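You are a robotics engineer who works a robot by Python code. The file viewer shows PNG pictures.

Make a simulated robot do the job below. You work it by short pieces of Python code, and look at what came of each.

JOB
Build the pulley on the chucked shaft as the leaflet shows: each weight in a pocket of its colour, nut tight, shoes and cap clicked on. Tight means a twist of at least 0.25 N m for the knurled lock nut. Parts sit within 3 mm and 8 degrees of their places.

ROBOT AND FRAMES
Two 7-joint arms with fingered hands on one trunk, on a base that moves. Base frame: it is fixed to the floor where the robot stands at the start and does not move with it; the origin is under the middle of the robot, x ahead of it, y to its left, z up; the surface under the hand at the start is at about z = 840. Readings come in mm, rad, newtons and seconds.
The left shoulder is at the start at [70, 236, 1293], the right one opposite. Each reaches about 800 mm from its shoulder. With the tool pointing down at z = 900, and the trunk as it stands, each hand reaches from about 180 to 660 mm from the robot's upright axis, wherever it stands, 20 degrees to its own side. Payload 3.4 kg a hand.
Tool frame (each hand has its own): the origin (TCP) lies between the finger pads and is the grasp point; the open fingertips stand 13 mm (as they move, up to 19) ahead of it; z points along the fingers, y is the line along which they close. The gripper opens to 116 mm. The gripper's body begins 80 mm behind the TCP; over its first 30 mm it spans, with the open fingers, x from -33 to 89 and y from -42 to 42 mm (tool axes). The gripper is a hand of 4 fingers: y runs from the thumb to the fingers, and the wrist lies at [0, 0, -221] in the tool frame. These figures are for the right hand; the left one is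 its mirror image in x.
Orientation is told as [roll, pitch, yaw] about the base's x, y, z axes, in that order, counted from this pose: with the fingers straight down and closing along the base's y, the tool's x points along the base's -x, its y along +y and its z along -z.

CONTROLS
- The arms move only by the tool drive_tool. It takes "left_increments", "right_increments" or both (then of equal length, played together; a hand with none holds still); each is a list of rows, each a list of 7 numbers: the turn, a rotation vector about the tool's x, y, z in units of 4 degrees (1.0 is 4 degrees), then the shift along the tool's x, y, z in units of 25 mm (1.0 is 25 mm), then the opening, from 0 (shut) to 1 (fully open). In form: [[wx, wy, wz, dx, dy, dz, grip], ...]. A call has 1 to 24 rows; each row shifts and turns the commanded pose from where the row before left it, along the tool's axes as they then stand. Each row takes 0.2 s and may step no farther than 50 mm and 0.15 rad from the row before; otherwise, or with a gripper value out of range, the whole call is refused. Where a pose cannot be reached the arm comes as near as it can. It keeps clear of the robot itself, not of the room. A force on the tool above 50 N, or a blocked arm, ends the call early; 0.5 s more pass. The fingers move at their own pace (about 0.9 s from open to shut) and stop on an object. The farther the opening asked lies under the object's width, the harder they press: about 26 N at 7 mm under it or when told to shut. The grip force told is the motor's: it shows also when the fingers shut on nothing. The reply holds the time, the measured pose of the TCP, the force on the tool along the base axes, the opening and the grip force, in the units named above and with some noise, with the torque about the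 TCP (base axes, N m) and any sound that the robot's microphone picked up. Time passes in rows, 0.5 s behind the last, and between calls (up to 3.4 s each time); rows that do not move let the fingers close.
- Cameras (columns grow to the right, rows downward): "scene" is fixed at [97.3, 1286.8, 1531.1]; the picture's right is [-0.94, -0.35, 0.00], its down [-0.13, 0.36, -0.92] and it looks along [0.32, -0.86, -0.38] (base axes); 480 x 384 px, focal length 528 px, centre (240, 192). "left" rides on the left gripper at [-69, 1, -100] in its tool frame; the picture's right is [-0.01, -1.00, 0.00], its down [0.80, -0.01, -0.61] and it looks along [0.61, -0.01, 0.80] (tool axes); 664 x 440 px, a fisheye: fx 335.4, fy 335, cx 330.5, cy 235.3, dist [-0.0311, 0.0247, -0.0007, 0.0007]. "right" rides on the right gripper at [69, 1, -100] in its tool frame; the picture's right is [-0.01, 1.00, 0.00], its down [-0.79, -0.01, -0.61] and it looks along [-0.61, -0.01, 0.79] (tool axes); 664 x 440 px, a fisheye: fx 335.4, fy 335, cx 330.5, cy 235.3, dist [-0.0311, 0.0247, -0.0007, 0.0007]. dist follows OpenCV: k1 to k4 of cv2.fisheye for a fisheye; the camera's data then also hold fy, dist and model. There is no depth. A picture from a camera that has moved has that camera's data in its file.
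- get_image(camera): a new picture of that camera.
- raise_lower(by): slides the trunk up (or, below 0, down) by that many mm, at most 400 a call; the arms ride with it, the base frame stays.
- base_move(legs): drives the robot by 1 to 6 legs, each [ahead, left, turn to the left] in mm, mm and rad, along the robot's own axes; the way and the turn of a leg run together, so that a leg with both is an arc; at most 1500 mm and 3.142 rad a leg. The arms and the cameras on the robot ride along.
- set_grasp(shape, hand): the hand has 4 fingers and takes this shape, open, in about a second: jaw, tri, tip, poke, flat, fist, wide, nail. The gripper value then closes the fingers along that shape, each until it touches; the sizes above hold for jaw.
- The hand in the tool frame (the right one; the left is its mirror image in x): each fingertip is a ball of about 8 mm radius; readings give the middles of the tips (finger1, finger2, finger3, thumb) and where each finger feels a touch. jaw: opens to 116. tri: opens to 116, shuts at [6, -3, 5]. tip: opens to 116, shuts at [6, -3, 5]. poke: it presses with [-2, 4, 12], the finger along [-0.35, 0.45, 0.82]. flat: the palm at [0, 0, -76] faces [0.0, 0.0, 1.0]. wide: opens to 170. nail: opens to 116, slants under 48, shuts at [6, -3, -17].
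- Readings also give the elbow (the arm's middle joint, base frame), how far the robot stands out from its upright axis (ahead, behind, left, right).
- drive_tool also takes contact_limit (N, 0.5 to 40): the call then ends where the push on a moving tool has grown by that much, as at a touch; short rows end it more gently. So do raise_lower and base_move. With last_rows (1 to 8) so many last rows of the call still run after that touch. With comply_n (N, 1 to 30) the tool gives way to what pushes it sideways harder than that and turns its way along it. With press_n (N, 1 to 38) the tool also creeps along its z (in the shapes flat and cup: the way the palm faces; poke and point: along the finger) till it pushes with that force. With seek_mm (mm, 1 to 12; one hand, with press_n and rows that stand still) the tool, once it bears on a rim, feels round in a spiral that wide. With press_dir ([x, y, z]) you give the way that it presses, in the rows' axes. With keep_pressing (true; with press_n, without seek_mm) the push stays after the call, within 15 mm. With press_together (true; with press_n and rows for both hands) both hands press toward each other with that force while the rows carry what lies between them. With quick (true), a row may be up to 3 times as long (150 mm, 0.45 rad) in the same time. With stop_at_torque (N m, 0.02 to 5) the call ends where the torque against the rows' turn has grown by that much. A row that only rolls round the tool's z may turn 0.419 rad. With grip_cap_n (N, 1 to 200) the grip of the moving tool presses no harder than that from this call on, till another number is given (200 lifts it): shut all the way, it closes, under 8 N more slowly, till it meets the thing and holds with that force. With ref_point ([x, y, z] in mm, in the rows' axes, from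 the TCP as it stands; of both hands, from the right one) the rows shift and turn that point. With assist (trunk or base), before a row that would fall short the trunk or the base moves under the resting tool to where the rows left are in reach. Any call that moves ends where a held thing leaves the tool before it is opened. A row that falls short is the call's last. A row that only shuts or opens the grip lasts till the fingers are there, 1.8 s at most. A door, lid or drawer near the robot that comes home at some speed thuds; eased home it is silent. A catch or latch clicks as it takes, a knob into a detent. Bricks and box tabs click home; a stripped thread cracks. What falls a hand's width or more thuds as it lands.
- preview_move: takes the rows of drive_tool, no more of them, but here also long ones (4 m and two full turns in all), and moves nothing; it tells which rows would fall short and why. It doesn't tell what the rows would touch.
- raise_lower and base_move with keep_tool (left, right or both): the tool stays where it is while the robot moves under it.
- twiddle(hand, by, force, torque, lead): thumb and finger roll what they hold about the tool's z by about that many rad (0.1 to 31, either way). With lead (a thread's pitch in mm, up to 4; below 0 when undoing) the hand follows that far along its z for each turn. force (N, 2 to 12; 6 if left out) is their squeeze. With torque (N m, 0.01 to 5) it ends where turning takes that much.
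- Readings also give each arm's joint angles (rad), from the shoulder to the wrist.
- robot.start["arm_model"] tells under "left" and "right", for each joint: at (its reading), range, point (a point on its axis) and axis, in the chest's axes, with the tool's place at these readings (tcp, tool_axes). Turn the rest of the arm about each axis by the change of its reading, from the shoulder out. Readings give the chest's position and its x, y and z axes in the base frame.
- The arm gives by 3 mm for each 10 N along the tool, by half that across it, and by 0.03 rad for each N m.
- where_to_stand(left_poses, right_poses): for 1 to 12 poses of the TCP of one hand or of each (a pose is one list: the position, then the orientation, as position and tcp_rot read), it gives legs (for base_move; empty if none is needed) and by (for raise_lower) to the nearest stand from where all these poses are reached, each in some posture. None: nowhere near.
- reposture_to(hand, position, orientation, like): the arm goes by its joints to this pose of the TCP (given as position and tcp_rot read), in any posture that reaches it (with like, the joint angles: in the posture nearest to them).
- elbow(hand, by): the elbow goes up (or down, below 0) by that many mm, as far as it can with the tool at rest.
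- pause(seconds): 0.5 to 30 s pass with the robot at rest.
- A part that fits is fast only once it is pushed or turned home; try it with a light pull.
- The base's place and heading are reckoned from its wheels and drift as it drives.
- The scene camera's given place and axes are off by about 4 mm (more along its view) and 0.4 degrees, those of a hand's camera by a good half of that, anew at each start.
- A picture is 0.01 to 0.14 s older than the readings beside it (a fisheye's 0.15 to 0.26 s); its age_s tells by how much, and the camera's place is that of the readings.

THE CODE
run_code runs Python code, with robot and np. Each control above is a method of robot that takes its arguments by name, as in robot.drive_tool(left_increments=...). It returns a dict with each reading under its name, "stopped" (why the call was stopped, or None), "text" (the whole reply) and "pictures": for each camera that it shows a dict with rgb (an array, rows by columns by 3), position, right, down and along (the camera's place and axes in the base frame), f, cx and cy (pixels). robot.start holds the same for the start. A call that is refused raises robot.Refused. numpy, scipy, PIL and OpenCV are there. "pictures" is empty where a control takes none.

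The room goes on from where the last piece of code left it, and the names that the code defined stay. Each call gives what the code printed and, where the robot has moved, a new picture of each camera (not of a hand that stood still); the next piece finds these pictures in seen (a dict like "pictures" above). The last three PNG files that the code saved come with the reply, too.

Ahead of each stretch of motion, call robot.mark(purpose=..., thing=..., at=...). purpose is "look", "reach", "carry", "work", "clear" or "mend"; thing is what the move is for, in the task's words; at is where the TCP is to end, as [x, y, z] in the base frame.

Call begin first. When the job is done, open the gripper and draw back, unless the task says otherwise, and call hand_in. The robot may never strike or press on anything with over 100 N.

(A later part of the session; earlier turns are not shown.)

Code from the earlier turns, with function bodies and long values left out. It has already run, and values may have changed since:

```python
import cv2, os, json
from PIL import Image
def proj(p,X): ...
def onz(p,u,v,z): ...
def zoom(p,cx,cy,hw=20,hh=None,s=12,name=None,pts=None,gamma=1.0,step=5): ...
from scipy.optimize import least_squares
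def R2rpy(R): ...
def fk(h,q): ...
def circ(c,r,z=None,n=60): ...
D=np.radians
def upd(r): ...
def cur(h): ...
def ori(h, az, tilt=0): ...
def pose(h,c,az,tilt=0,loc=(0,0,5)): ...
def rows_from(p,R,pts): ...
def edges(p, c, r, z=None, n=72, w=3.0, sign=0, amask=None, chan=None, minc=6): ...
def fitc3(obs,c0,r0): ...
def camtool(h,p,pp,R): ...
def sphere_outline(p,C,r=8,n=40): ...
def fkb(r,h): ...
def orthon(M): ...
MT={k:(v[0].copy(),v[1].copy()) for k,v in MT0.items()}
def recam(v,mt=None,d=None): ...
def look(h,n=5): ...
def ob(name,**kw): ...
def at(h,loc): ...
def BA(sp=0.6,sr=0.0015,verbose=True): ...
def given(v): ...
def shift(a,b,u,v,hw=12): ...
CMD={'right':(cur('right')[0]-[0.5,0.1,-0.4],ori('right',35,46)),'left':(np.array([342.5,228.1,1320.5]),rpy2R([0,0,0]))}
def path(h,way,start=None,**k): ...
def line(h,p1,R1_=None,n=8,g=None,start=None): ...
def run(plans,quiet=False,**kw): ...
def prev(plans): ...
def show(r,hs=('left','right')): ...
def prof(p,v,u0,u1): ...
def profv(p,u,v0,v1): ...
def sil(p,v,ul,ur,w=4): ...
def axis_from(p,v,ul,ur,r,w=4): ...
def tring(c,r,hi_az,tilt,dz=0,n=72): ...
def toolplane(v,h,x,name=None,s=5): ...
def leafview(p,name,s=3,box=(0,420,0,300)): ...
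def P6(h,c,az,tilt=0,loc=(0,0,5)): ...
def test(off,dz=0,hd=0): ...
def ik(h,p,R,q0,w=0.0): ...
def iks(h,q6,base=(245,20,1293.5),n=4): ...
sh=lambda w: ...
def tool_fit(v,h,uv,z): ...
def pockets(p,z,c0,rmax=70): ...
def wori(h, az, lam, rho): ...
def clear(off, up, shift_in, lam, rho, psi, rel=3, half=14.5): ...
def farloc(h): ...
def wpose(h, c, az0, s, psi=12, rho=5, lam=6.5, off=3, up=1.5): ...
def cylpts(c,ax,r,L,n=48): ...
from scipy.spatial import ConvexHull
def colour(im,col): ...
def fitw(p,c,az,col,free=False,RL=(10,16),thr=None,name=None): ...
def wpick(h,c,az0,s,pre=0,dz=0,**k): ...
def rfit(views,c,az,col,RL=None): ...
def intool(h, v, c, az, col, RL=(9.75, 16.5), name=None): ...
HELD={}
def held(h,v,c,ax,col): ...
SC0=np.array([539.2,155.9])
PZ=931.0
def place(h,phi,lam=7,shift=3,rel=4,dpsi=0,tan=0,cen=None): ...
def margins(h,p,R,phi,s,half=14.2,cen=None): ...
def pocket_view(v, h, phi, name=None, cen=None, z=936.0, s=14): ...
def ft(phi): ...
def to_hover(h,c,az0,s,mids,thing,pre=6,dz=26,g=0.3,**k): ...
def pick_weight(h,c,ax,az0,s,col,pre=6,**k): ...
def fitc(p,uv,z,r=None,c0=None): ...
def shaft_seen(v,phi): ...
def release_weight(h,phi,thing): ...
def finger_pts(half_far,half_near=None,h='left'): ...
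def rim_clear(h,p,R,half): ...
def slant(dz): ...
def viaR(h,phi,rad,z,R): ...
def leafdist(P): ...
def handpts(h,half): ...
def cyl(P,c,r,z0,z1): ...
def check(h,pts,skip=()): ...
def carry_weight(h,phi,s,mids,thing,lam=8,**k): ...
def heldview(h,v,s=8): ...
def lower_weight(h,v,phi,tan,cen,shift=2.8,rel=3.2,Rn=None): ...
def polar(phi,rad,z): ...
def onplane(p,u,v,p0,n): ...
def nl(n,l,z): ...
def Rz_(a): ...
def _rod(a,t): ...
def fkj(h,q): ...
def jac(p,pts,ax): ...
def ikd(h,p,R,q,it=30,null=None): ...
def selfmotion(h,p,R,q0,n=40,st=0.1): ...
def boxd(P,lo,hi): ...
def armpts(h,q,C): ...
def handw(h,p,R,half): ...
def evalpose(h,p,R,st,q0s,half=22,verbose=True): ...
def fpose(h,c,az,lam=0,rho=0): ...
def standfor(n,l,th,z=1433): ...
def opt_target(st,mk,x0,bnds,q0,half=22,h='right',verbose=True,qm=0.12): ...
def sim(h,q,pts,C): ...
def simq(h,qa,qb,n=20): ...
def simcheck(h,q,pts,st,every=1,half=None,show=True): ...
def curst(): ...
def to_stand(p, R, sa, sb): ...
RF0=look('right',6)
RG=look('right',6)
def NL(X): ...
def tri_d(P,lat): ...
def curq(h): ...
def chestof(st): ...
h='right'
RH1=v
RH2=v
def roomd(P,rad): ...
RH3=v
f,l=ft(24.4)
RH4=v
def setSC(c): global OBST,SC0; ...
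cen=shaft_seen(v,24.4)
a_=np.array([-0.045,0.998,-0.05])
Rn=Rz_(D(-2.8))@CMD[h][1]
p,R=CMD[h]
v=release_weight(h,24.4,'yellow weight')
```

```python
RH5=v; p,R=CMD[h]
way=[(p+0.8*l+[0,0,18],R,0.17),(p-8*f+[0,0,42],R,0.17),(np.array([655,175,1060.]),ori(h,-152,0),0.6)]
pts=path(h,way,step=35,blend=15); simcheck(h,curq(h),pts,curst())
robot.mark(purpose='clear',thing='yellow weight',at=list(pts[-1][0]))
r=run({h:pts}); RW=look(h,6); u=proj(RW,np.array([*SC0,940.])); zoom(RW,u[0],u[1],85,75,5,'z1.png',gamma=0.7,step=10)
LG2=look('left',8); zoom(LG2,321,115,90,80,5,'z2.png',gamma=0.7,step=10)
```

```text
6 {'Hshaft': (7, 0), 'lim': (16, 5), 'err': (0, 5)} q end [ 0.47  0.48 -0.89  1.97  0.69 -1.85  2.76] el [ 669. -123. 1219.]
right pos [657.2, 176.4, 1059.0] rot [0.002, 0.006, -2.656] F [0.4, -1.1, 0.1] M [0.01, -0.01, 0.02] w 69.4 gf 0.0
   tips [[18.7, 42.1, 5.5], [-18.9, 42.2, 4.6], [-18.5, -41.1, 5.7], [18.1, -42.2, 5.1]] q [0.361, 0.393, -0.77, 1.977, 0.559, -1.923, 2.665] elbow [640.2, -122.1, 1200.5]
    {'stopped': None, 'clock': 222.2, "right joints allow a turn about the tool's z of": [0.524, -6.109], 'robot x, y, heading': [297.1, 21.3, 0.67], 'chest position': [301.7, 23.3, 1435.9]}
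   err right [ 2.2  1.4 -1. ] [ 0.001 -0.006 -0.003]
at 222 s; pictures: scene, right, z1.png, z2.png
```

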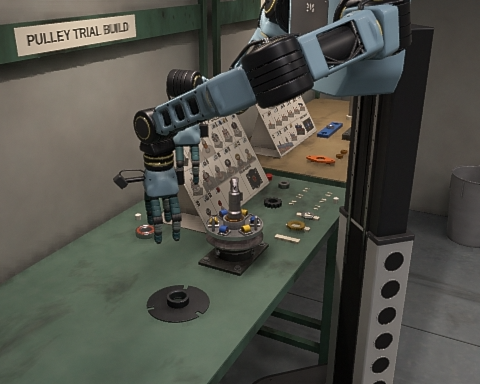

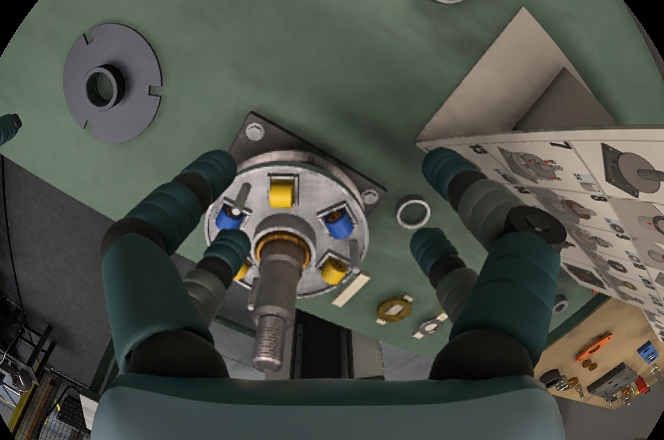

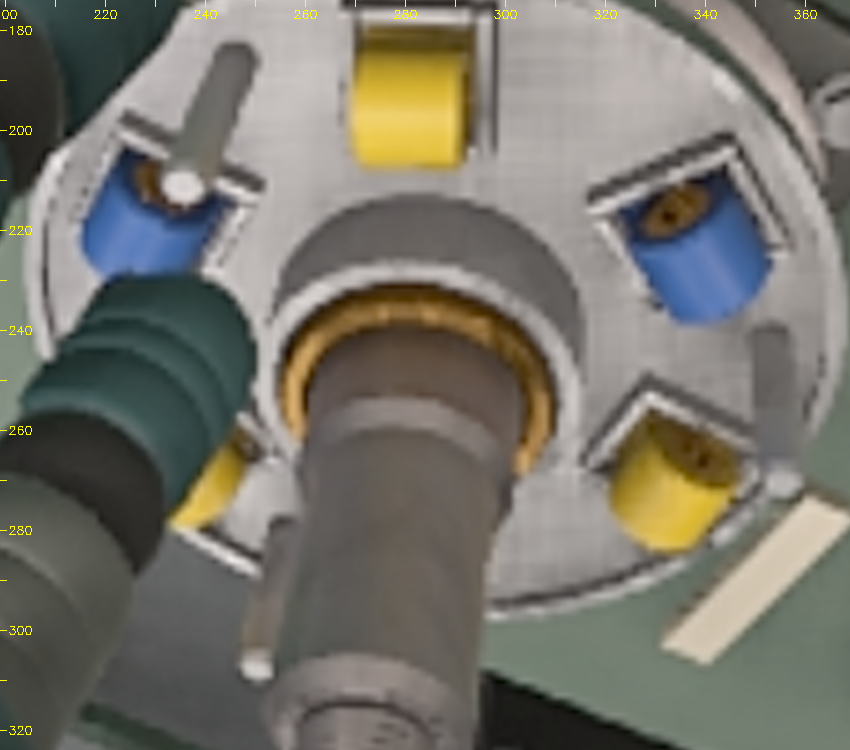

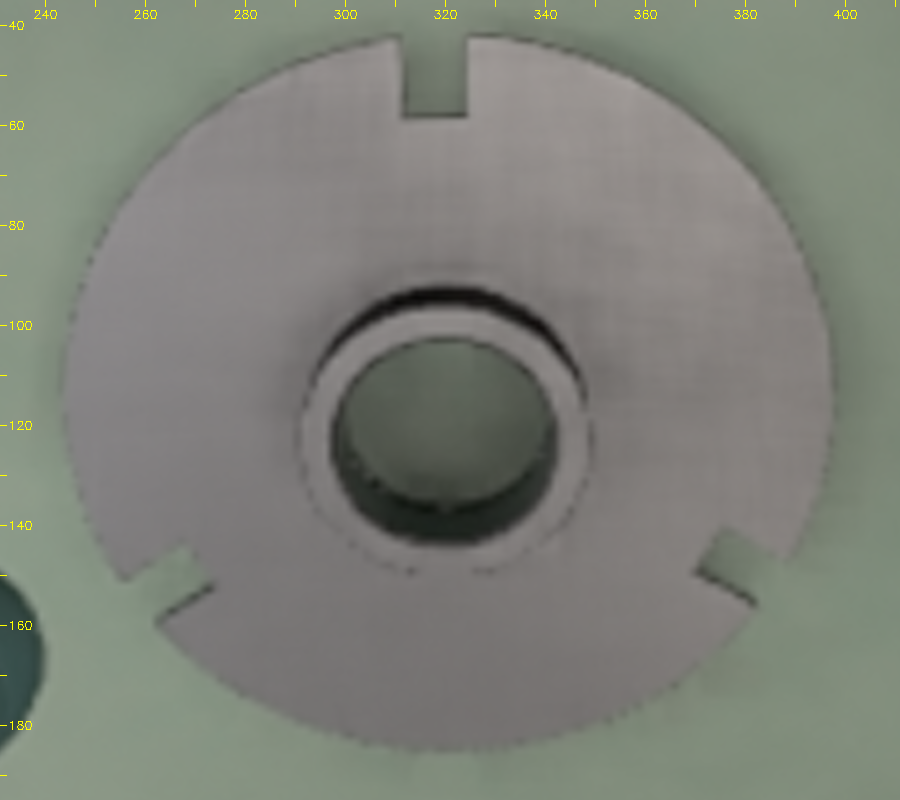

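```python
c0=onz(LG2,320.5,113,845); print(c0)
uv=edges(LG2,c0,68.5,w=5,chan=(-1,2,-1),sign=1); q=fitc(LG2,uv,845,None,c0[:2]); print('rim',q)
for nm,pp in{'s1':[(311.2,42.5),(324.4,42.2),(311.5,58.3),(324.5,58.2)],'s2':[(255,151.5),(262,159),(267.5,144),(274,151.5)],'s3':[(388.5,147.5),(382.5,156),(376,140.5),(370,149)]}.items():
    P=np.array([onz(LG2,*u,845)[:2] for u in pp])-q[0][:2]; m=P.mean(0); print(nm,np.degrees(np.arctan2(m[1],m[0])).round(1),'width',np.linalg.norm(P[0]-P[1]).round(1),np.linalg.norm(P[2]-P[3]).round(1),'r in',np.linalg.norm(P[2:].mean(0)).round(1))
for z in(856,859,862,865):
    print(z,[onz(LG2,*u,z)[:2].round(1) for u in[(320.3,123.5)]], np.linalg.norm(onz(LG2,297,123,z)-onz(LG2,343,123,z)).round(1),np.linalg.norm(onz(LG2,290.7,123,z)-onz(LG2,350,123,z)).round(1))
for u in[(235.5,211),(250.3,306.7),(355.3,270.5)]:
    P=onz(RW,*u,965)[:2]; print('pin',P.round(1))
PP=np.array([onz(RW,*u,965)[:2] for u in[(235.5,211),(250.3,306.7),(355.3,270.5)]]); m=PP.mean(0); print(m,np.degrees(np.arctan2(*(PP-m).T[::-1])),np.linalg.norm(PP-m,axis=1))
```

```text
[576.91748969 406.86860834 845.        ]
rim (array([573.36, 404.13,  69.06]), np.float64(0.11), 54)
s1 41.8 width 10.8 10.8 r in 54.4
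s2 161.8 width 10.1 9.6 r in 54.4
s3 -78.0 width 10.3 10.1 r in 54.7
856 [array([572.1, 402.8])] 39.4 50.8
859 [array([572.9, 403.3])] 39.0 50.3
862 [array([573.7, 403.9])] 38.5 49.7
865 [array([574.6, 404.5])] 38.1 49.2
pin [576.1 209.5]
pin [481.4 166.3]
pin [565.4 104.6]
[540.97697798 160.11977134] [ 54.54136229 174.08922987 -66.24834988] [60.59828702 59.90758031 60.66716643]
at 222 s; pictures: none, as the robot has not moved
```

```python
ims=[zoom(RH2,645,320,16,16,12,gamma=0.8),zoom(RH4,615,27,16,16,12,gamma=0.8),zoom(RH2,127,186,24,24,8,gamma=0.8),zoom(RH3,99,217,24,24,8,gamma=0.8),zoom(RH1,316,266,16,16,12,gamma=0.8),zoom(RF0,225,69,16,16,12,gamma=0.8)]
Image.fromarray(np.vstack([np.hstack(ims[:3]),np.hstack(ims[3:])])).save('z1.png')
zoom(RH4,525,28,45,28,8,'z2.png',gamma=0.8)
```

```text
at 222 s; pictures: z1.png, z2.png
```

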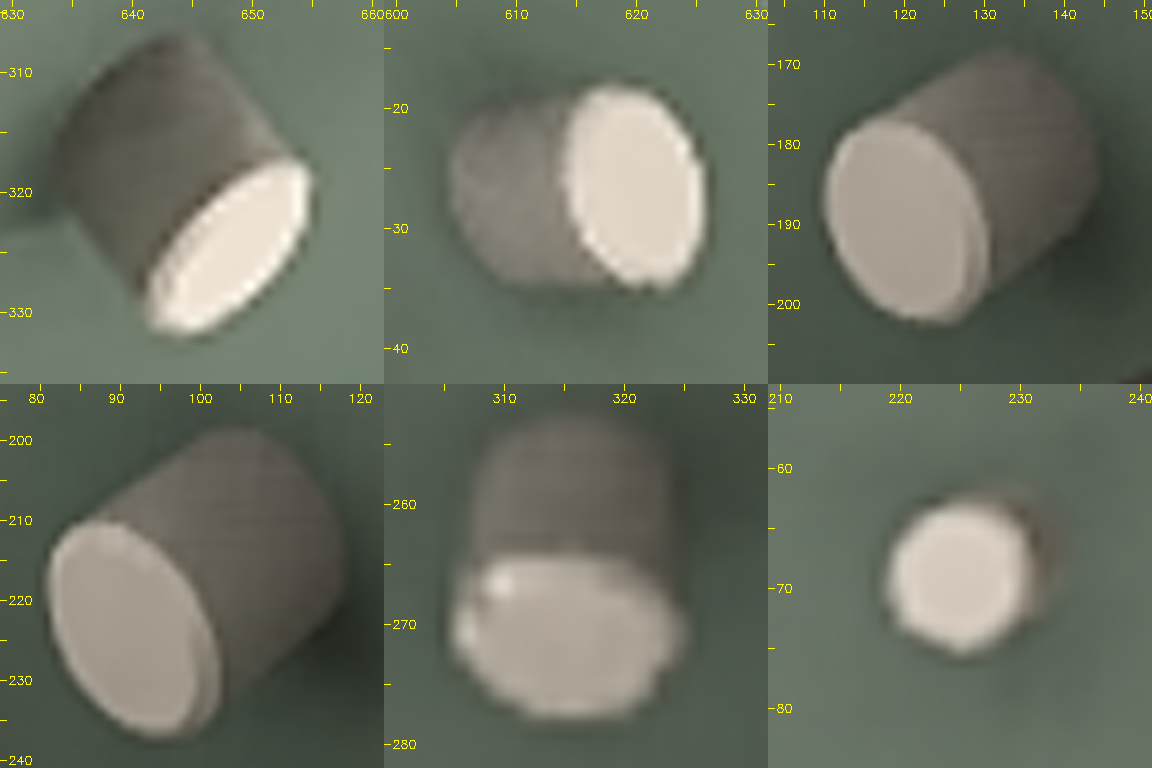

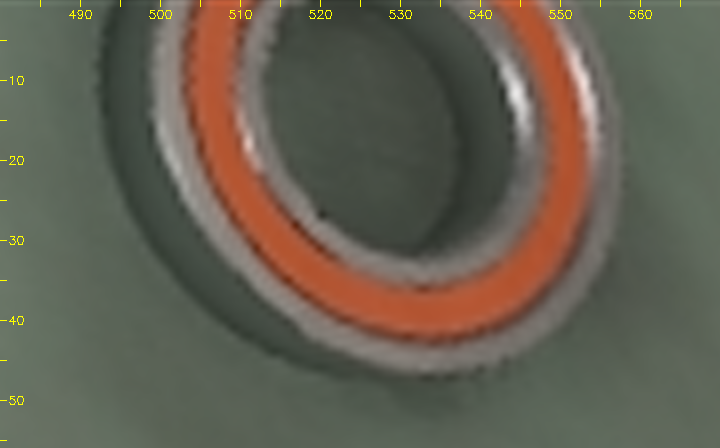

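```python
def upcyl(x,y,z0,r,hh,n=48): return np.vstack([circ((x,y),r,z0,n),circ((x,y),r,z0+hh,n)])
def contour(p,c,r,hh,thr=None,ch=lambda s:(s[...,0]-s[...,1])/(s.sum(-1)+20)):
    P=proj(p,upcyl(c[0],c[1],c[2],r*1.9,hh*1.3)); x0,y0=np.maximum(P.min(0).astype(int)-3,0); x1,y1=P.max(0).astype(int)+4; K=4
    sub=cv2.resize(p['f32'][y0:y1,x0:x1].astype(np.float32),None,fx=K,fy=K,interpolation=cv2.INTER_CUBIC); s=ch(sub)
    if thr is None: thr=(np.median(s)+np.percentile(s,93))/2
    k,l,stt,cen=cv2.connectedComponentsWithStats((s>thr).astype(np.uint8)); u=(proj(p,np.array([c[0],c[1],c[2]+hh/2]))-[x0,y0])*K
    i=1+np.argmax(stt[1:,4]/(1+(np.linalg.norm(cen[1:]-u,axis=1)/60)**2))
    cn=max(cv2.findContours((l==i).astype(np.uint8),cv2.RETR_EXTERNAL,cv2.CHAIN_APPROX_NONE)[0],key=len)[::3,0].astype(float); return (cn+0.5)/K-0.5+[x0,y0]
def fitup(views,c,r,hh,free=('r','h'),name=None,**k):
    cns=[contour(p,c,r,hh,**k) for p in views]; base={'z':c[2],'r':r,'h':hh}
    def un(q): d=dict(base); d.update(zip(free,q[2:])); return q[0],q[1],d['z'],d['r'],d['h']
    def f(q):
        o=[]
        for p,cn in zip(views,cns):
            E=ConvexHull(proj(p,upcyl(*un(q)))).equations; o.append((cn@E[:,:2].T+E[:,2]).max(1))
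        return np.concatenate(o)
    s=least_squares(f,[c[0],c[1]]+[base[k_] for k_ in free],loss='soft_l1',f_scale=1); s=least_squares(f,s.x,loss='cauchy',f_scale=0.4); q=np.array(un(s.x)); print('cyl',q.round(2),'res',np.median(abs(s.fun)).round(2))
    if name:
        P=proj(views[-1],upcyl(*q)); m=P.mean(0); w=np.ptp(P,axis=0).max()*0.8; zoom(views[-1],m[0],m[1],w,w,max(int(330/w),1),name,pts=P,gamma=0.7)
    return q
for w_ in(RH1,RH2,RH3,RG): fitup([w_],(870,-338,841),8,17)
fitup([RH1,RH2,RH3],(870,-338,841),8,17,free=('z','r','h'),name='z1.png')
for w_ in(RH2,RH4): fitup([w_],(882,60,841),8,17)
fitup([RH2,RH4],(882,60,841),8,17,free=('z','r','h'),name='z2.png')
for w_ in(RG,RF0): fitup([w_],(360,-275,841),8,17)
```

```text
cyl [ 874.33 -338.41  841.      7.67   15.71] res 0.17
cyl [ 870.07 -336.24  841.      7.63   14.71] res 0.11
cyl [ 869.75 -337.81  841.      7.69   14.98] res 0.14
cyl [ 872.65 -342.25  841.      8.38   13.59] res 0.17
cyl [ 875.93 -345.8   832.22    8.19   16.08] res 0.38
cyl [882.95  59.82 841.     7.58  15.26] res 0.11
cyl [885.17  65.05 841.     7.76  15.69] res 0.15
cyl [884.84  65.02 838.18   7.7   15.6 ] res 0.25
cyl [ 365.29 -274.    841.      8.09   15.24] res 0.11
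cyl [ 358.72 -273.78  841.      8.47   11.64] res 0.08
at 222 s; pictures: z1.png, z2.png
```

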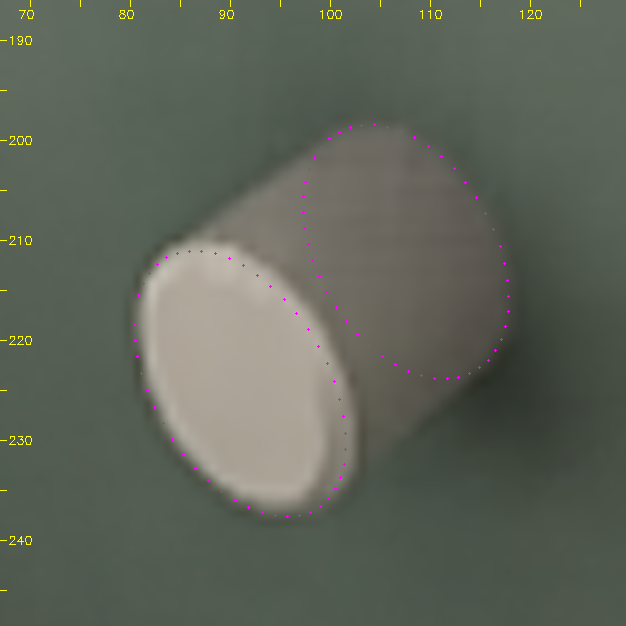

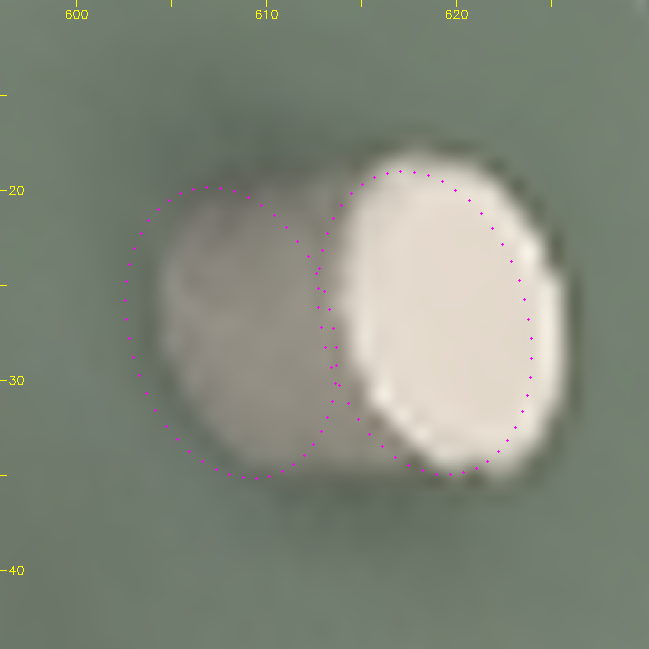

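```python
SH={'behind':np.array([873,-341,850.5]),'back':np.array([884.8,64,850.5]),'front':np.array([365,-274,851.])}
st=curst()
sc,z=opt_target(st,lambda x:fpose('right',SH['back'],*x),[-84,14,0],[(-150,60),(0,25),(-3,3)],q_back,qm=0.2,half=18); q_back=z[:7]; xb=z[7:-1]*30
for x in([-84,10,0],[-100,12,0],[-110,10,0]):
    sc,z=opt_target(st,lambda y:fpose('right',SH['back'],*y),x,[(a-.1,a+.1) for a in x],q_back,qm=0.2,half=18)
pkb=fpose(h,SH['back'],-96,13,0); print(NL(pkb[0]))
wayout=[(pkb[0]+[0,0,60],pkb[1],0.22),(nl(860,215,1000),ori(h,-105,-8),0.22),(nl(800,240,1060),ori(h,-115,-5),0.22),(nl(690,250,1060),ori(h,-125,-8),0.22),fpose(h,polar(54.2,59,1000),-126,13)+(0.22,)]
pts=path(h,wayout,start=pkb,step=30,blend=15); q0,_=ikd(h,chestof(st)[1].T@(pkb[0]-chestof(st)[0]),chestof(st)[1].T@pkb[1],q_back); qs=simcheck(h,q0,pts,st)
for i in range(0,len(pts),2): print(i,pts[i][0].round(),qs[i].round(2),armpts(h,qs[i],chestof(st))[2].round())
```

```text
True clear 15 x [-85.  16.   1.] q [ 1.13  0.56 -2.37  0.81  2.63 -0.48  0.26] el [ 746.  -91. 1315.] {'leaf': 15, 'wall': 19} {'wall': 15}
   True clear 11 x [-84.  10.   0.] q [ 1.15  0.52 -2.37  0.81  2.38 -0.51  0.5 ] el [ 744.  -79. 1316.] {'leaf': 11, 'wall': 27} {'wall': 23}
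   True clear 8 x [-100.   12.    0.] q [ 1.16  0.55 -2.37  0.88  2.3  -0.42  0.84] el [ 748.  -87. 1321.] {'leaf': 8, 'wall': 33} {'leaf': 33, 'wall': 23}
   True clear 6 x [-110.   10.    0.] q [ 1.16  0.53 -2.37  0.87  2.17 -0.44  1.14] el [ 747.  -82. 1320.] {'leaf': 6} {'leaf': 30, 'wall': 18}
(np.float64(871.9), np.float64(180.5), np.float64(859.2))
19 {'Aleaf': (17, 0), 'Awall': (32, 1), 'Hleaf': (25, 3), 'Hwall': (13, 0), 'Hshaft': (26, 18), 'lim': (0, 0), 'err': (-16, 14)} q end [ 1.1   0.43 -1.84  1.95  0.75 -1.29  3.  ] el [ 735.  -50. 1311.]
0 [887.  81. 875.] [ 1.28  0.54 -2.57  0.98  2.58 -0.36  0.64] [ 757.  -80. 1345.]
2 [886.  86. 930.] [ 1.49  0.65 -2.57  1.24  2.2  -0.39  1.  ] [ 771. -102. 1394.]
4 [881. 109. 981.] [ 1.65  0.65 -2.57  1.38  1.98 -0.52  1.37] [ 774.  -99. 1431.]
6 [ 856.  130. 1024.] [ 1.79  0.62 -2.57  1.53  1.87 -0.62  1.69] [ 773.  -94. 1463.]
8 [ 817.  149. 1059.] [ 1.9   0.57 -2.57  1.68  1.81 -0.68  1.99] [ 767.  -83. 1492.]
10 [ 763.  161. 1060.] [ 1.94  0.51 -2.57  1.86  1.61 -0.65  2.4 ] [ 762.  -69. 1503.]
12 [ 708.  173. 1057.] [ 1.95  0.4  -2.56  1.98  1.42 -0.63  2.82] [ 752.  -39. 1510.]
14 [ 659.  192. 1038.] [ 1.69  0.44 -2.31  2.    1.14 -0.87  3.  ] [ 762.  -39. 1449.]
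16 [ 609.  211. 1018.] [ 1.26  0.48 -1.94  1.98  0.87 -1.2   3.  ] [ 752.  -53. 1348.]
18 [ 585.  220. 1009.] [ 1.1   0.43 -1.84  1.95  0.75 -1.29  3.  ] [ 735.  -50. 1311.]
at 222 s; pictures: none, as the robot has not moved
```

```python
def ikw(h,p,R,q,st=None):
    C=chestof(st or curst()); return ikd(h,C[1].T@(p-C[0]),C[1].T@R,q,60)
def jointpath(h,qa,qb,st,half=30,n=13,show=True):
    C=chestof(st); best={}
    for i,t in enumerate(np.linspace(0,1,n)):
        q=qa+(qb-qa)*t; a,B,_,_=fkj(h,q); p=C[0]+C[1]@a; R=C[1]@B; P,rad,el=armpts(h,q,C); Hh=handw(h,p,R,half)
        d={'A'+k:x for k,x in roomd(P,rad).items()}; d.update({'H'+k:x for k,x in roomd(*Hh).items()}); d['table']=(Hh[0][:,2]-Hh[1]).min()-841
        for k,x in d.items():
            if k not in best or x<best[k][0]: best[k]=(round(float(x)),i)
        if show and i%2==0: print(p.round(),R[:,2].round(2),el.round())
    print({k:x for k,x in best.items() if x[0]<60})
pkb=fpose(h,SH['back'],-86,15,0); hv=(pkb[0]+[-3,8,75],pkb[1])
cands=[q for q in selfmotion(h,*(lambda C:(C[1].T@(hv[0]-C[0]),C[1].T@hv[1]))(chestof(st)),q_back)]
for q in sorted(cands,key=lambda q:q[2])[:10]:
    print(q.round(2),end=' '); simcheck(h,q,line(h,*pkb,n=4,g=0.22,start=hv),st)
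qh=min(cands,key=lambda q:abs(q[2]+2.4)); jointpath(h,curq(h),qh,st,half=42)
```

```text
[ 1.49  0.67 -2.57  1.24  2.38 -0.39  0.62] 4 {'Aleaf': (12, 3), 'Awall': (25, 3), 'Hleaf': (32, 0), 'Hwall': (15, 0), 'lim': (5, 0), 'err': (0, 3)} q end [ 1.13  0.58 -2.33  0.85  2.49 -0.45  0.39] el [ 747.  -94. 1317.]
[ 1.47  0.69 -2.52  1.24  2.31 -0.41  0.66] 4 {'Aleaf': (12, 3), 'Awall': (25, 3), 'Hleaf': (32, 0), 'Hwall': (15, 0), 'lim': (9, 0), 'err': (0, 3)} q end [ 1.12  0.59 -2.28  0.85  2.43 -0.46  0.41] el [ 746.  -97. 1315.]
[ 1.45  0.71 -2.47  1.24  2.24 -0.43  0.7 ] 4 {'Aleaf': (11, 3), 'Awall': (25, 3), 'Hleaf': (32, 0), 'Hwall': (15, 0), 'lim': (14, 0), 'err': (0, 3)} q end [ 1.1   0.6  -2.24  0.85  2.37 -0.47  0.44] el [ 745. -100. 1313.]
[ 1.43  0.73 -2.42  1.24  2.17 -0.45  0.73] 4 {'Aleaf': (11, 3), 'Awall': (25, 3), 'Hleaf': (32, 0), 'Hwall': (15, 0), 'lim': (19, 0), 'err': (0, 3)} q end [ 1.09  0.61 -2.2   0.85  2.32 -0.48  0.46] el [ 745. -103. 1311.]
[ 1.4   0.76 -2.37  1.24  2.11 -0.47  0.77] 4 {'Aleaf': (11, 3), 'Awall': (25, 3), 'Hleaf': (32, 0), 'Hwall': (15, 0), 'lim': (24, 0), 'err': (0, 3)} q end [ 1.07  0.62 -2.15  0.85  2.26 -0.5   0.48] el [ 744. -106. 1309.]
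[ 1.38  0.78 -2.31  1.24  2.04 -0.49  0.79] 4 {'Aleaf': (10, 3), 'Awall': (25, 3), 'Hleaf': (32, 0), 'Hwall': (15, 0), 'lim': (29, 0), 'err': (0, 3)} q end [ 1.05  0.63 -2.11  0.85  2.21 -0.51  0.5 ] el [ 743. -109. 1307.]
[ 1.34  0.79 -2.25  1.24  1.98 -0.52  0.82] 4 {'Aleaf': (10, 3), 'Awall': (25, 3), 'Hleaf': (32, 0), 'Hwall': (15, 0), 'lim': (35, 0), 'err': (0, 3)} q end [ 1.04  0.64 -2.06  0.85  2.16 -0.52  0.52] el [ 742. -111. 1305.]
[ 1.31  0.81 -2.18  1.24  1.92 -0.54  0.84] 4 {'Aleaf': (9, 3), 'Awall': (25, 3), 'Hleaf': (32, 0), 'Hwall': (15, 0), 'err': (0, 3)} q end [ 1.02  0.64 -2.02  0.85  2.11 -0.53  0.53] el [ 741. -114. 1303.]
[ 1.27  0.83 -2.12  1.24  1.87 -0.57  0.85] 4 {'Aleaf': (9, 3), 'Awall': (25, 3), 'Hleaf': (32, 0), 'Hwall': (15, 0), 'err': (0, 3)} q end [ 1.    0.65 -1.97  0.85  2.06 -0.55  0.55] el [ 739. -116. 1300.]
[ 1.23  0.84 -2.05  1.24  1.82 -0.6   0.87] 4 {'Aleaf': (8, 3), 'Awall': (25, 3), 'Hleaf': (32, 0), 'Hwall': (15, 0), 'err': (0, 3)} q end [ 0.97  0.66 -1.92  0.85  2.01 -0.56  0.56] el [ 738. -119. 1298.]
[ 655.  174. 1061.] [ 0.01  0.   -1.  ] [ 641. -120. 1200.]
[ 609.  200. 1029.] [-0.14  0.02 -0.99] [ 674. -107. 1223.]
[585. 194. 993.] [-0.28 -0.01 -0.96] [ 702. -100. 1251.]
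[596. 174. 960.] [-0.37 -0.03 -0.93] [ 727.  -97. 1282.]
[649. 154. 933.] [-0.39  0.03 -0.92] [ 747. -101. 1315.]
[746. 130. 920.] [-0.28  0.15 -0.95] [ 761. -109. 1350.]
[881.  89. 935.] [-0.02  0.26 -0.97] [ 771. -123. 1385.]
{'Aleaf': (-2, 10), 'Awall': (29, 12), 'Hleaf': (-9, 11), 'Hwall': (13, 12), 'Hshaft': (-10, 6), 'table': (52, 10)}
at 222 s; pictures: none, as the robot has not moved
```

```python
way=[(nl(740,245,1075),ori(h,-125,-3),0.4),(nl(840,215,1030),ori(h,-97,-12),0.22),(*hv,0.22),(*pkb,0.22)]
pts=path(h,way,step=30,blend=20); qs=simcheck(h,curq(h),pts,st)
for i in range(0,len(pts),2): print(i,pts[i][0].round(),qs[i].round(2),armpts(h,qs[i],chestof(st))[2].round(),round(roomd(*armpts(h,qs[i],chestof(st))[:2])['leaf']))
```

```text
16 {'Aleaf': (-20, 15), 'Agus': (21, 15), 'Awall': (25, 15), 'Hleaf': (15, 8), 'Hwall': (21, 15), 'lim': (10, 0), 'err': (0, 15)} q end [ 0.48  0.55 -0.7   0.85  1.07 -0.94  0.55] el [ 682. -138. 1231.]
0 [ 670.  173. 1062.] [ 0.39  0.42 -0.76  1.96  0.6  -1.9   2.58] [ 650. -122. 1205.] 100
2 [ 725.  165. 1070.] [ 0.46  0.52 -0.72  1.89  0.7  -1.83  2.26] [ 677. -135. 1226.] 93
4 [ 777.  154. 1068.] [ 0.51  0.63 -0.7   1.81  0.79 -1.71  1.93] [ 695. -153. 1244.] 96
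6 [ 822.  135. 1047.] [ 0.48  0.73 -0.67  1.72  0.87 -1.52  1.57] [ 700. -180. 1256.] 103
8 [ 860.  116. 1020.] [ 0.47  0.78 -0.65  1.57  0.96 -1.34  1.21] [ 701. -192. 1262.] 87
10 [873. 100. 968.] [ 0.43  0.76 -0.67  1.39  1.01 -1.19  0.96] [ 695. -190. 1254.] 49
12 [881.  87. 915.] [ 0.44  0.68 -0.69  1.15  1.05 -1.07  0.73] [ 689. -174. 1243.] 15
14 [883.  82. 868.] [ 0.47  0.57 -0.7   0.9   1.07 -0.96  0.58] [ 683. -145. 1232.] -15
at 222 s; pictures: none, as the robot has not moved
```

```python
ptsR=path('right',way[:2],step=30,blend=20); simcheck('right',curq('right'),ptsR,st)
PC=np.array([573.4,404.1]); hp=pose('left',(*PC,857+38),221.9)
ptsL=path('left',[(hp[0]+[0,0,40],hp[1],0.5),(*hp,0.5)],step=20,blend=20); simcheck('left',curq('left'),ptsL,st)
robot.mark(purpose='reach',thing='ramp plate',at=list(pose('left',(*PC,857),221.9)[0]))
r=run({'right':ptsR,'left':ptsL})
v=look('left',8); LP1=v
uv=edges(v,(*PC,845),69,w=4,chan=(-1,2,-1),sign=1); q=fitc(v,uv,845,None,PC); print('rim',q)
u=proj(v,np.array([*PC,861.])); zoom(v,u[0],u[1]-40,110,125,4,'z1.png',gamma=0.6,step=10,pts=np.vstack([proj(v,circ(q[0],24.5,861)),proj(v,circ(q[0],19,861)),proj(v,circ(q[0],24.5,845)),proj(v,circ(q[0],19,841))]))
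```

```text
10 {'Hleaf': (19, 9), 'lim': (10, 0), 'err': (0, 9)} q end [ 0.48  0.78 -0.65  1.59  0.96 -1.37  1.24] el [ 703. -191. 1264.]
9 {'err': (0, 8)} q end [ 1.13  0.38 -1.99  1.21 -1.81  0.9  -0.51] el [ 343.  455. 1314.]
right pos [860.4, 120.6, 1028.5] rot [0.004, 0.212, -1.692] F [0.5, -0.9, 0.0] M [-0.02, 0.03, 0.02] w 26.7 gf 0.0
   tips [[18.8, 20.8, 4.9], [-18.1, 20.9, 4.8], [-19.0, -21.3, 5.3], [18.1, -20.8, 4.2]] q [0.469, 0.791, -0.641, 1.611, 0.955, -1.375, 1.25] elbow [702.8, -193.1, 1262.5]
left pos [574.1, 403.9, 901.0] rot [-0.006, 0.003, 0.726] F [0.7, -0.2, 0.0] M [-0.05, 0.0, -0.01] w 57.4 gf 0.1
   tips [[-18.8, 37.3, 5.0], [18.8, 37.1, 4.6], [18.7, -37.5, 4.9], [-18.6, -37.1, 4.9]] q [1.134, 0.398, -1.979, 1.237, -1.824, 0.908, -0.504] elbow [337.9, 459.6, 1314.9]
    {'stopped': None, 'clock': 225.6, "left joints allow a turn about the tool's z of": [2.443, -3.665], "right joints allow a turn about the tool's z of": [2.443, -4.363], 'robot x, y, heading': [297.1, 21.3, 0.67], 'chest position': [302.5, 22.2, 1435.1]}
   err right [ 1.6  1.3 -1.5] [ 0.002 -0.004  0.   ]
   err left [ 0.7 -0.2  1. ] [-0.006 -0.002 -0.005]
rim (array([575.06, 404.24,  68.32]), np.float64(0.09), 61)
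at 226 s; pictures: scene, right, left, z1.png
```

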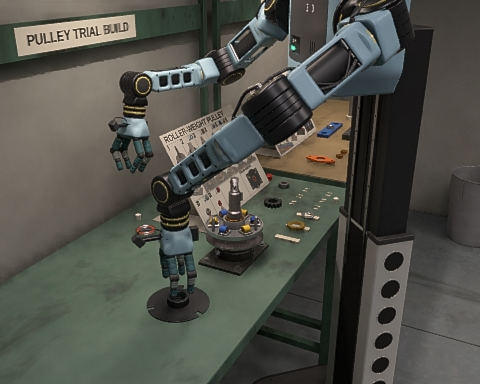

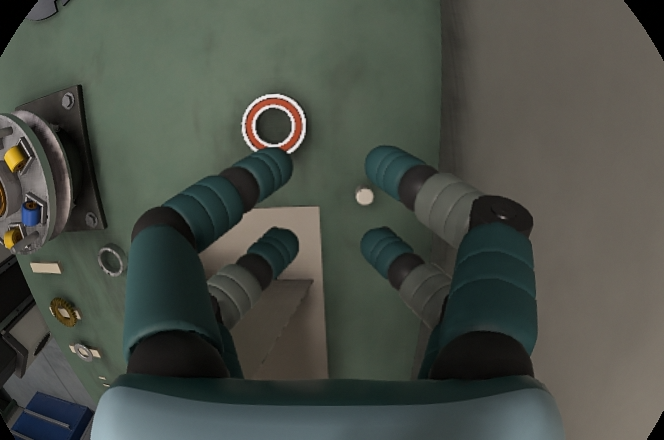

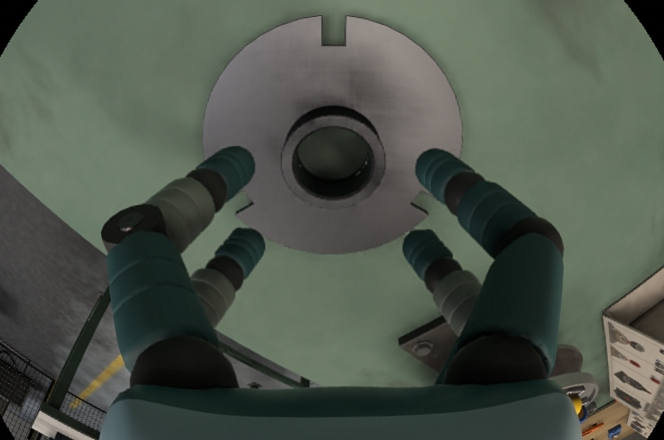

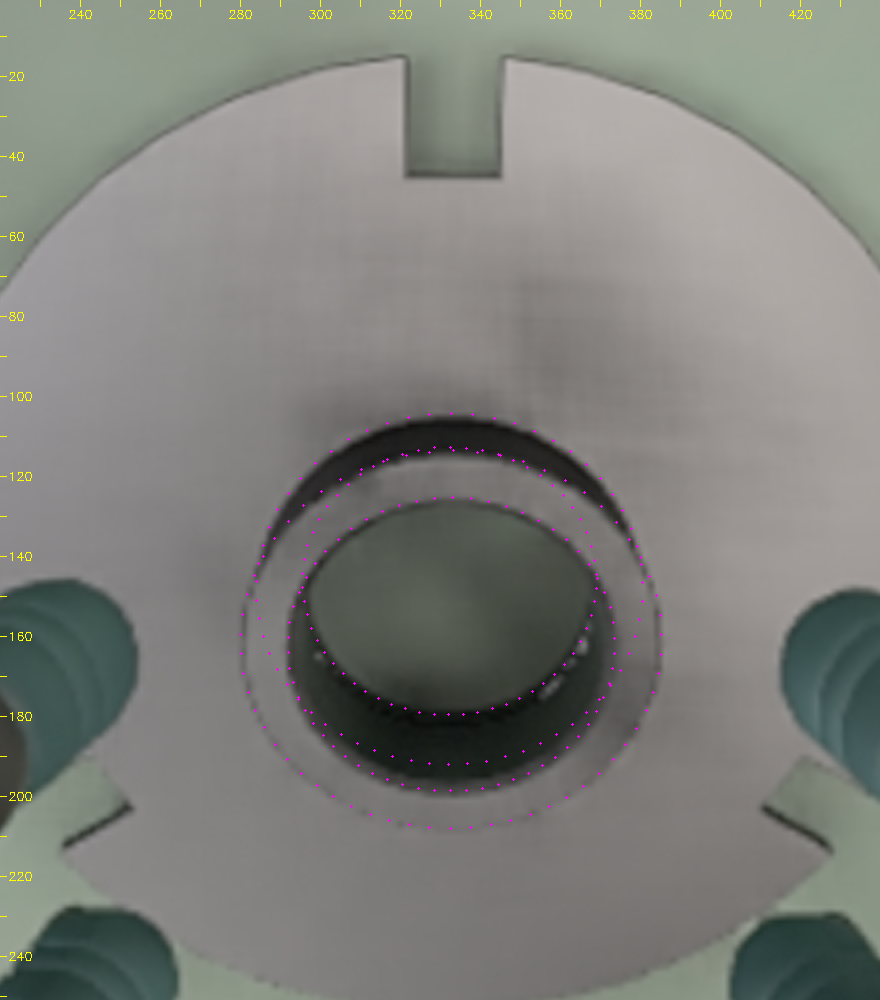

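```python
RB2=look('right',8)
h='left'; PC=q[0][:2]; e=cur(h)[0]-CMD[h][0]; a=pose(h,(*PC,857),221.9); a=(a[0]-e*[1,1,0.5],a[1])
pts=line(h,a[0]+[0,0,10],a[1],n=2,g=0.46); pts+=[(*x[:2],0.46) for x in line(h,a[0],n=2,start=pts[-1][:2])]
r=run({h:pts},contact_limit=4,quiet=True); print(r['stopped'])
p,R=CMD[h]; r=run({h:[(p,R,0.0)]*2},grip_cap_n=20)
v=look(h,8); LP2=v
uv=edges(v,(*PC,845),68.5,w=4,chan=(-1,2,-1),sign=1,amask=lambda a:abs((a-42+180)%360-180)<85); q=fitc(v,uv,845,None,PC); print('rim',q)
Image.fromarray(cv2.resize(np.clip(v['f32'],0,255).astype(np.uint8)[0:330,130:530],None,fx=2.5,fy=2.5,interpolation=cv2.INTER_CUBIC)).save('z1.png')
```

```text
None
left pos [574.8, 404.6, 860.8] rot [-0.006, 0.003, 0.726] F [0.3, -0.9, -0.9] M [0.06, 0.06, -0.01] w 31.6 gf 13.9
   tips [[-19.0, 24.6, 4.4], [19.0, 22.9, 3.7], [18.8, -22.3, 3.2], [-19.4, -22.6, 3.8]] q [1.037, 0.309, -1.972, 1.04, -1.803, 0.845, -0.59] elbow [348.2, 433.7, 1288.4]
    {'stopped': None, 'clock': 229.3, 'left_mean force': [0.14, 0.03, 0.06], 'left_touch': [[-15.5, 20.0, 3.5], [16.0, 19.4, 4.3], [15.3, -17.8, 3.3], [-16.1, -18.0, 4.4]], 'right_mean force': [0.1, 0.01, 0.11], "left joints allow a turn about the tool's z of": [2.443, -3.665], 'robot x, y, heading': [297.1, 21.3, 0.67], 'chest position': [302.9, 22.4, 1435.1]}
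   err left [ 0.4  0.2 -0.7] [-0.006 -0.002 -0.005]
rim (array([575.19, 404.85,  67.59]), np.float64(0.08), 32)
at 229 s; pictures: scene, left, z1.png
```

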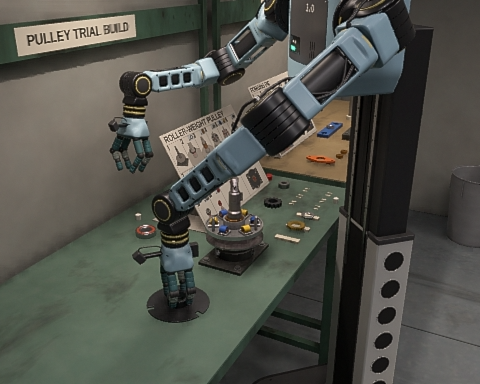

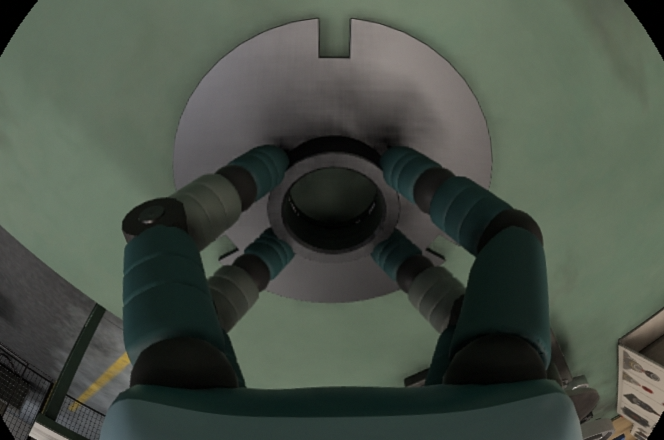

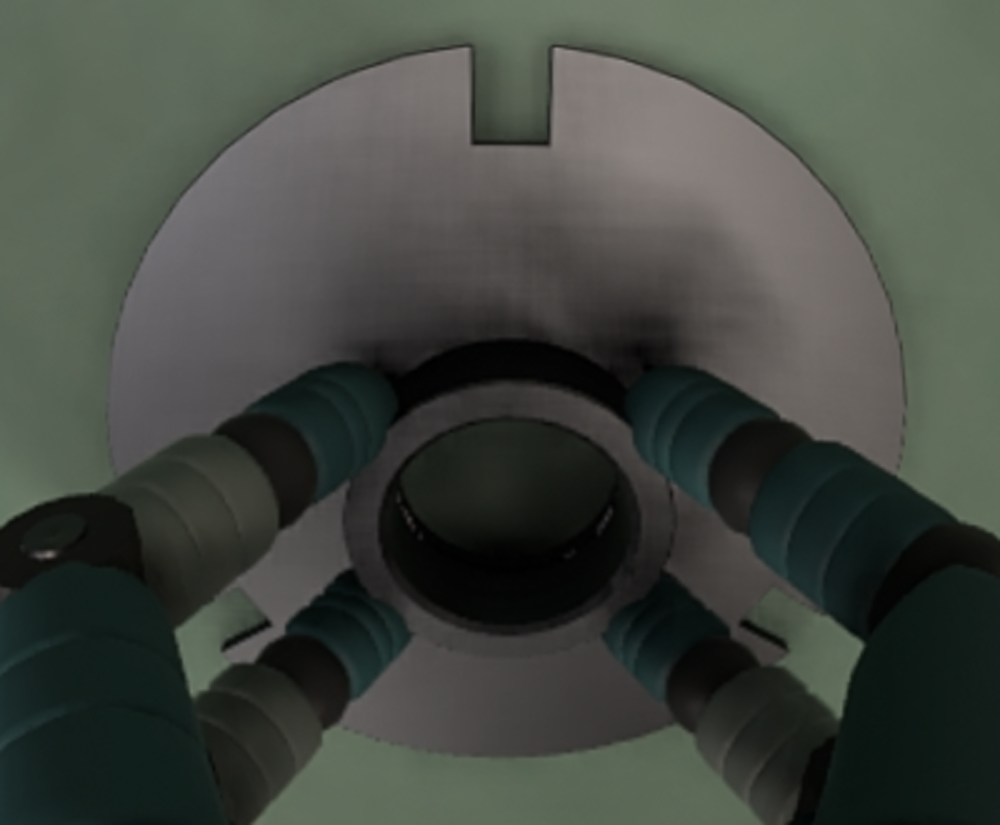

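```python
v=LP2; p,R=v['tcp']; print(MT['left'][0], np.mean(v['tips'],0))
c_=p+R@np.array([0,0.3,0])
for z in(863,861,859,857,855):
    c1=onz(v,333.8,210.5,z)
    uv=edges(v,c1,19+(861-z)*0.18,w=2.0,sign=1,minc=3); qq=fitc(v,uv,z,None,c1[:2]); print(z,qq,(R.T@(np.array([*qq[0][:2],z])-p)).round(1))
sph=[]
for t in v['tips']:
    cc=p+R@np.array(t); d=cc-v['position']; d/=np.linalg.norm(d); a1=np.cross(d,[0,0,1]); a1/=np.linalg.norm(a1); a2=np.cross(d,a1)
    sph+=[cc+8.0*(np.cos(a)*a1+np.sin(a)*a2) for a in np.linspace(0,6.28,30)]
zoom(v,334,200,100,80,5,'z1.png',gamma=0.5,step=10,pts=proj(v,np.array(sph)))
sc=look('scene',8); zoom(sc,178,295,40,30,11,'z2.png',gamma=0.55)
```

```text
[ -67.36837997    1.76758883 -101.37981817] [-0.15   0.65   3.775]
863 (array([575.8 , 405.45,  18.77]), np.float64(0.05), 71) [-1.3 -0.  -2.2]
861 (array([574.83, 404.53,  19.15]), np.float64(0.06), 71) [ 0.  -0.1 -0.2]
859 (array([573.86, 403.59,  19.53]), np.float64(0.05), 71) [ 1.4 -0.1  1.8]
857 (array([572.9 , 402.68,  19.9 ]), np.float64(0.05), 70) [ 2.7 -0.2  3.8]
855 (array([571.94, 401.76,  20.27]), np.float64(0.06), 66) [ 4.  -0.2  5.8]
at 229 s; pictures: z1.png, z2.png
```

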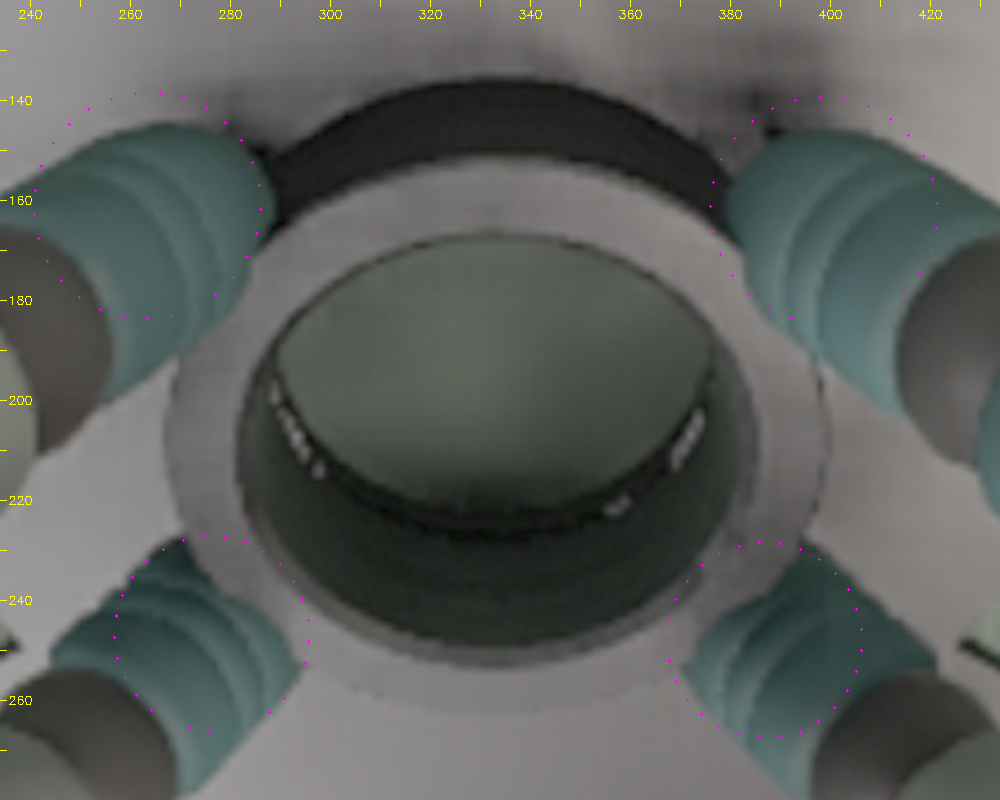

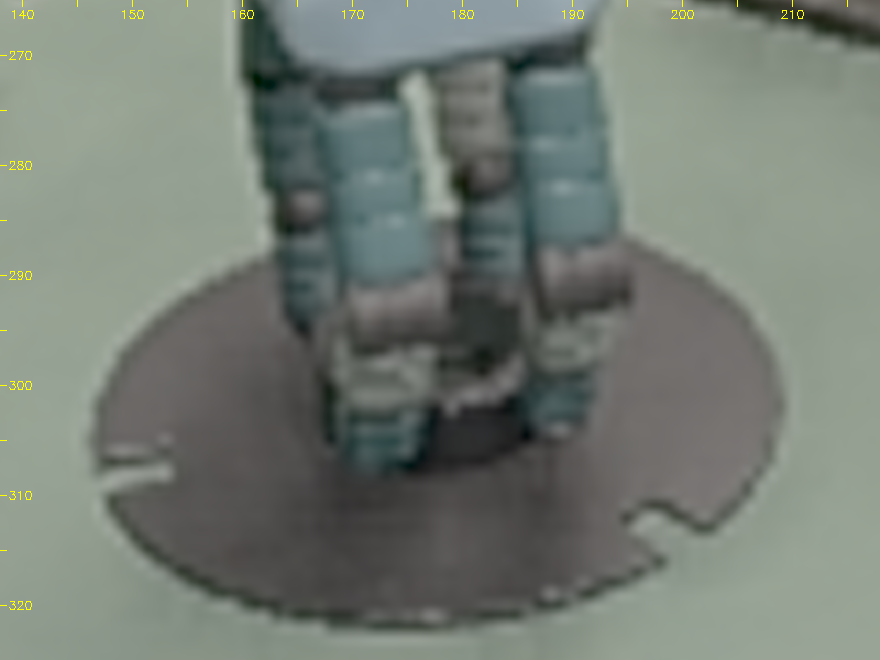

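```python
p,R=CMD[h]; TOP=np.array([540.3,159.5,1090.])
way=[(p+[0,0,30],R),(np.array([566,350,1020.]),ori(h,226)),(np.array([552,260,1092.]),ori(h,231)),(TOP,ori(h,234.2))]
pts=path(h,way,step=35,blend=25); simcheck(h,curq(h),pts,curst())
print([round(float(np.hypot(*(x[0][:2]-SC0)))) for x in pts if x[0][2]<1085])
robot.mark(purpose='carry',thing='ramp plate',at=[540.3,159.5,983])
r=run({h:pts}); v=look(h,8); LP3=v
zoom(v,334,200,100,90,5,'z1.png',gamma=0.6,step=10,pts=np.vstack([proj(v,circ(SC0,10,1056)),proj(v,circ(SC0,15,1018)),proj(v,circ(cur(h)[0],19.15,cur(h)[0][2]+0.2))]))
```

```text
13 {'Hshaft': (20, 11), 'err': (-1, 12)} q end [ 1.39  0.15 -1.84  1.97 -1.86  1.37  0.58] el [ 409.  426. 1379.]
[248, 240, 227, 214, 200, 180, 154, 128]
left pos [540.4, 159.1, 1091.6] rot [0.001, -0.003, 0.946] F [-0.2, 0.0, -5.1] M [0.01, 0.01, 0.02] w 30.6 gf 19.6
   tips [[-18.7, 22.7, 4.4], [19.9, 22.8, 3.5], [18.8, -22.3, 3.2], [-20.5, -22.0, 3.8]] q [1.407, 0.15, -1.847, 1.995, -1.852, 1.37, 0.602] elbow [410.3, 426.2, 1382.3]
    {'stopped': None, 'clock': 232.6, 'left_touch': [[-15.0, 19.9, 3.8], [14.4, 18.1, 4.3], [15.4, -18.1, 3.7], [-16.2, -19.2, 4.2]], "left joints allow a turn about the tool's z of": [3.491, -2.793], 'robot x, y, heading': [297.1, 21.3, 0.67], 'chest position': [303.5, 21.0, 1435.5]}
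   err left [ 0.1 -0.4  1.6] [ 0.003 -0.001  0.   ]
at 233 s; pictures: scene, left, z1.png
```

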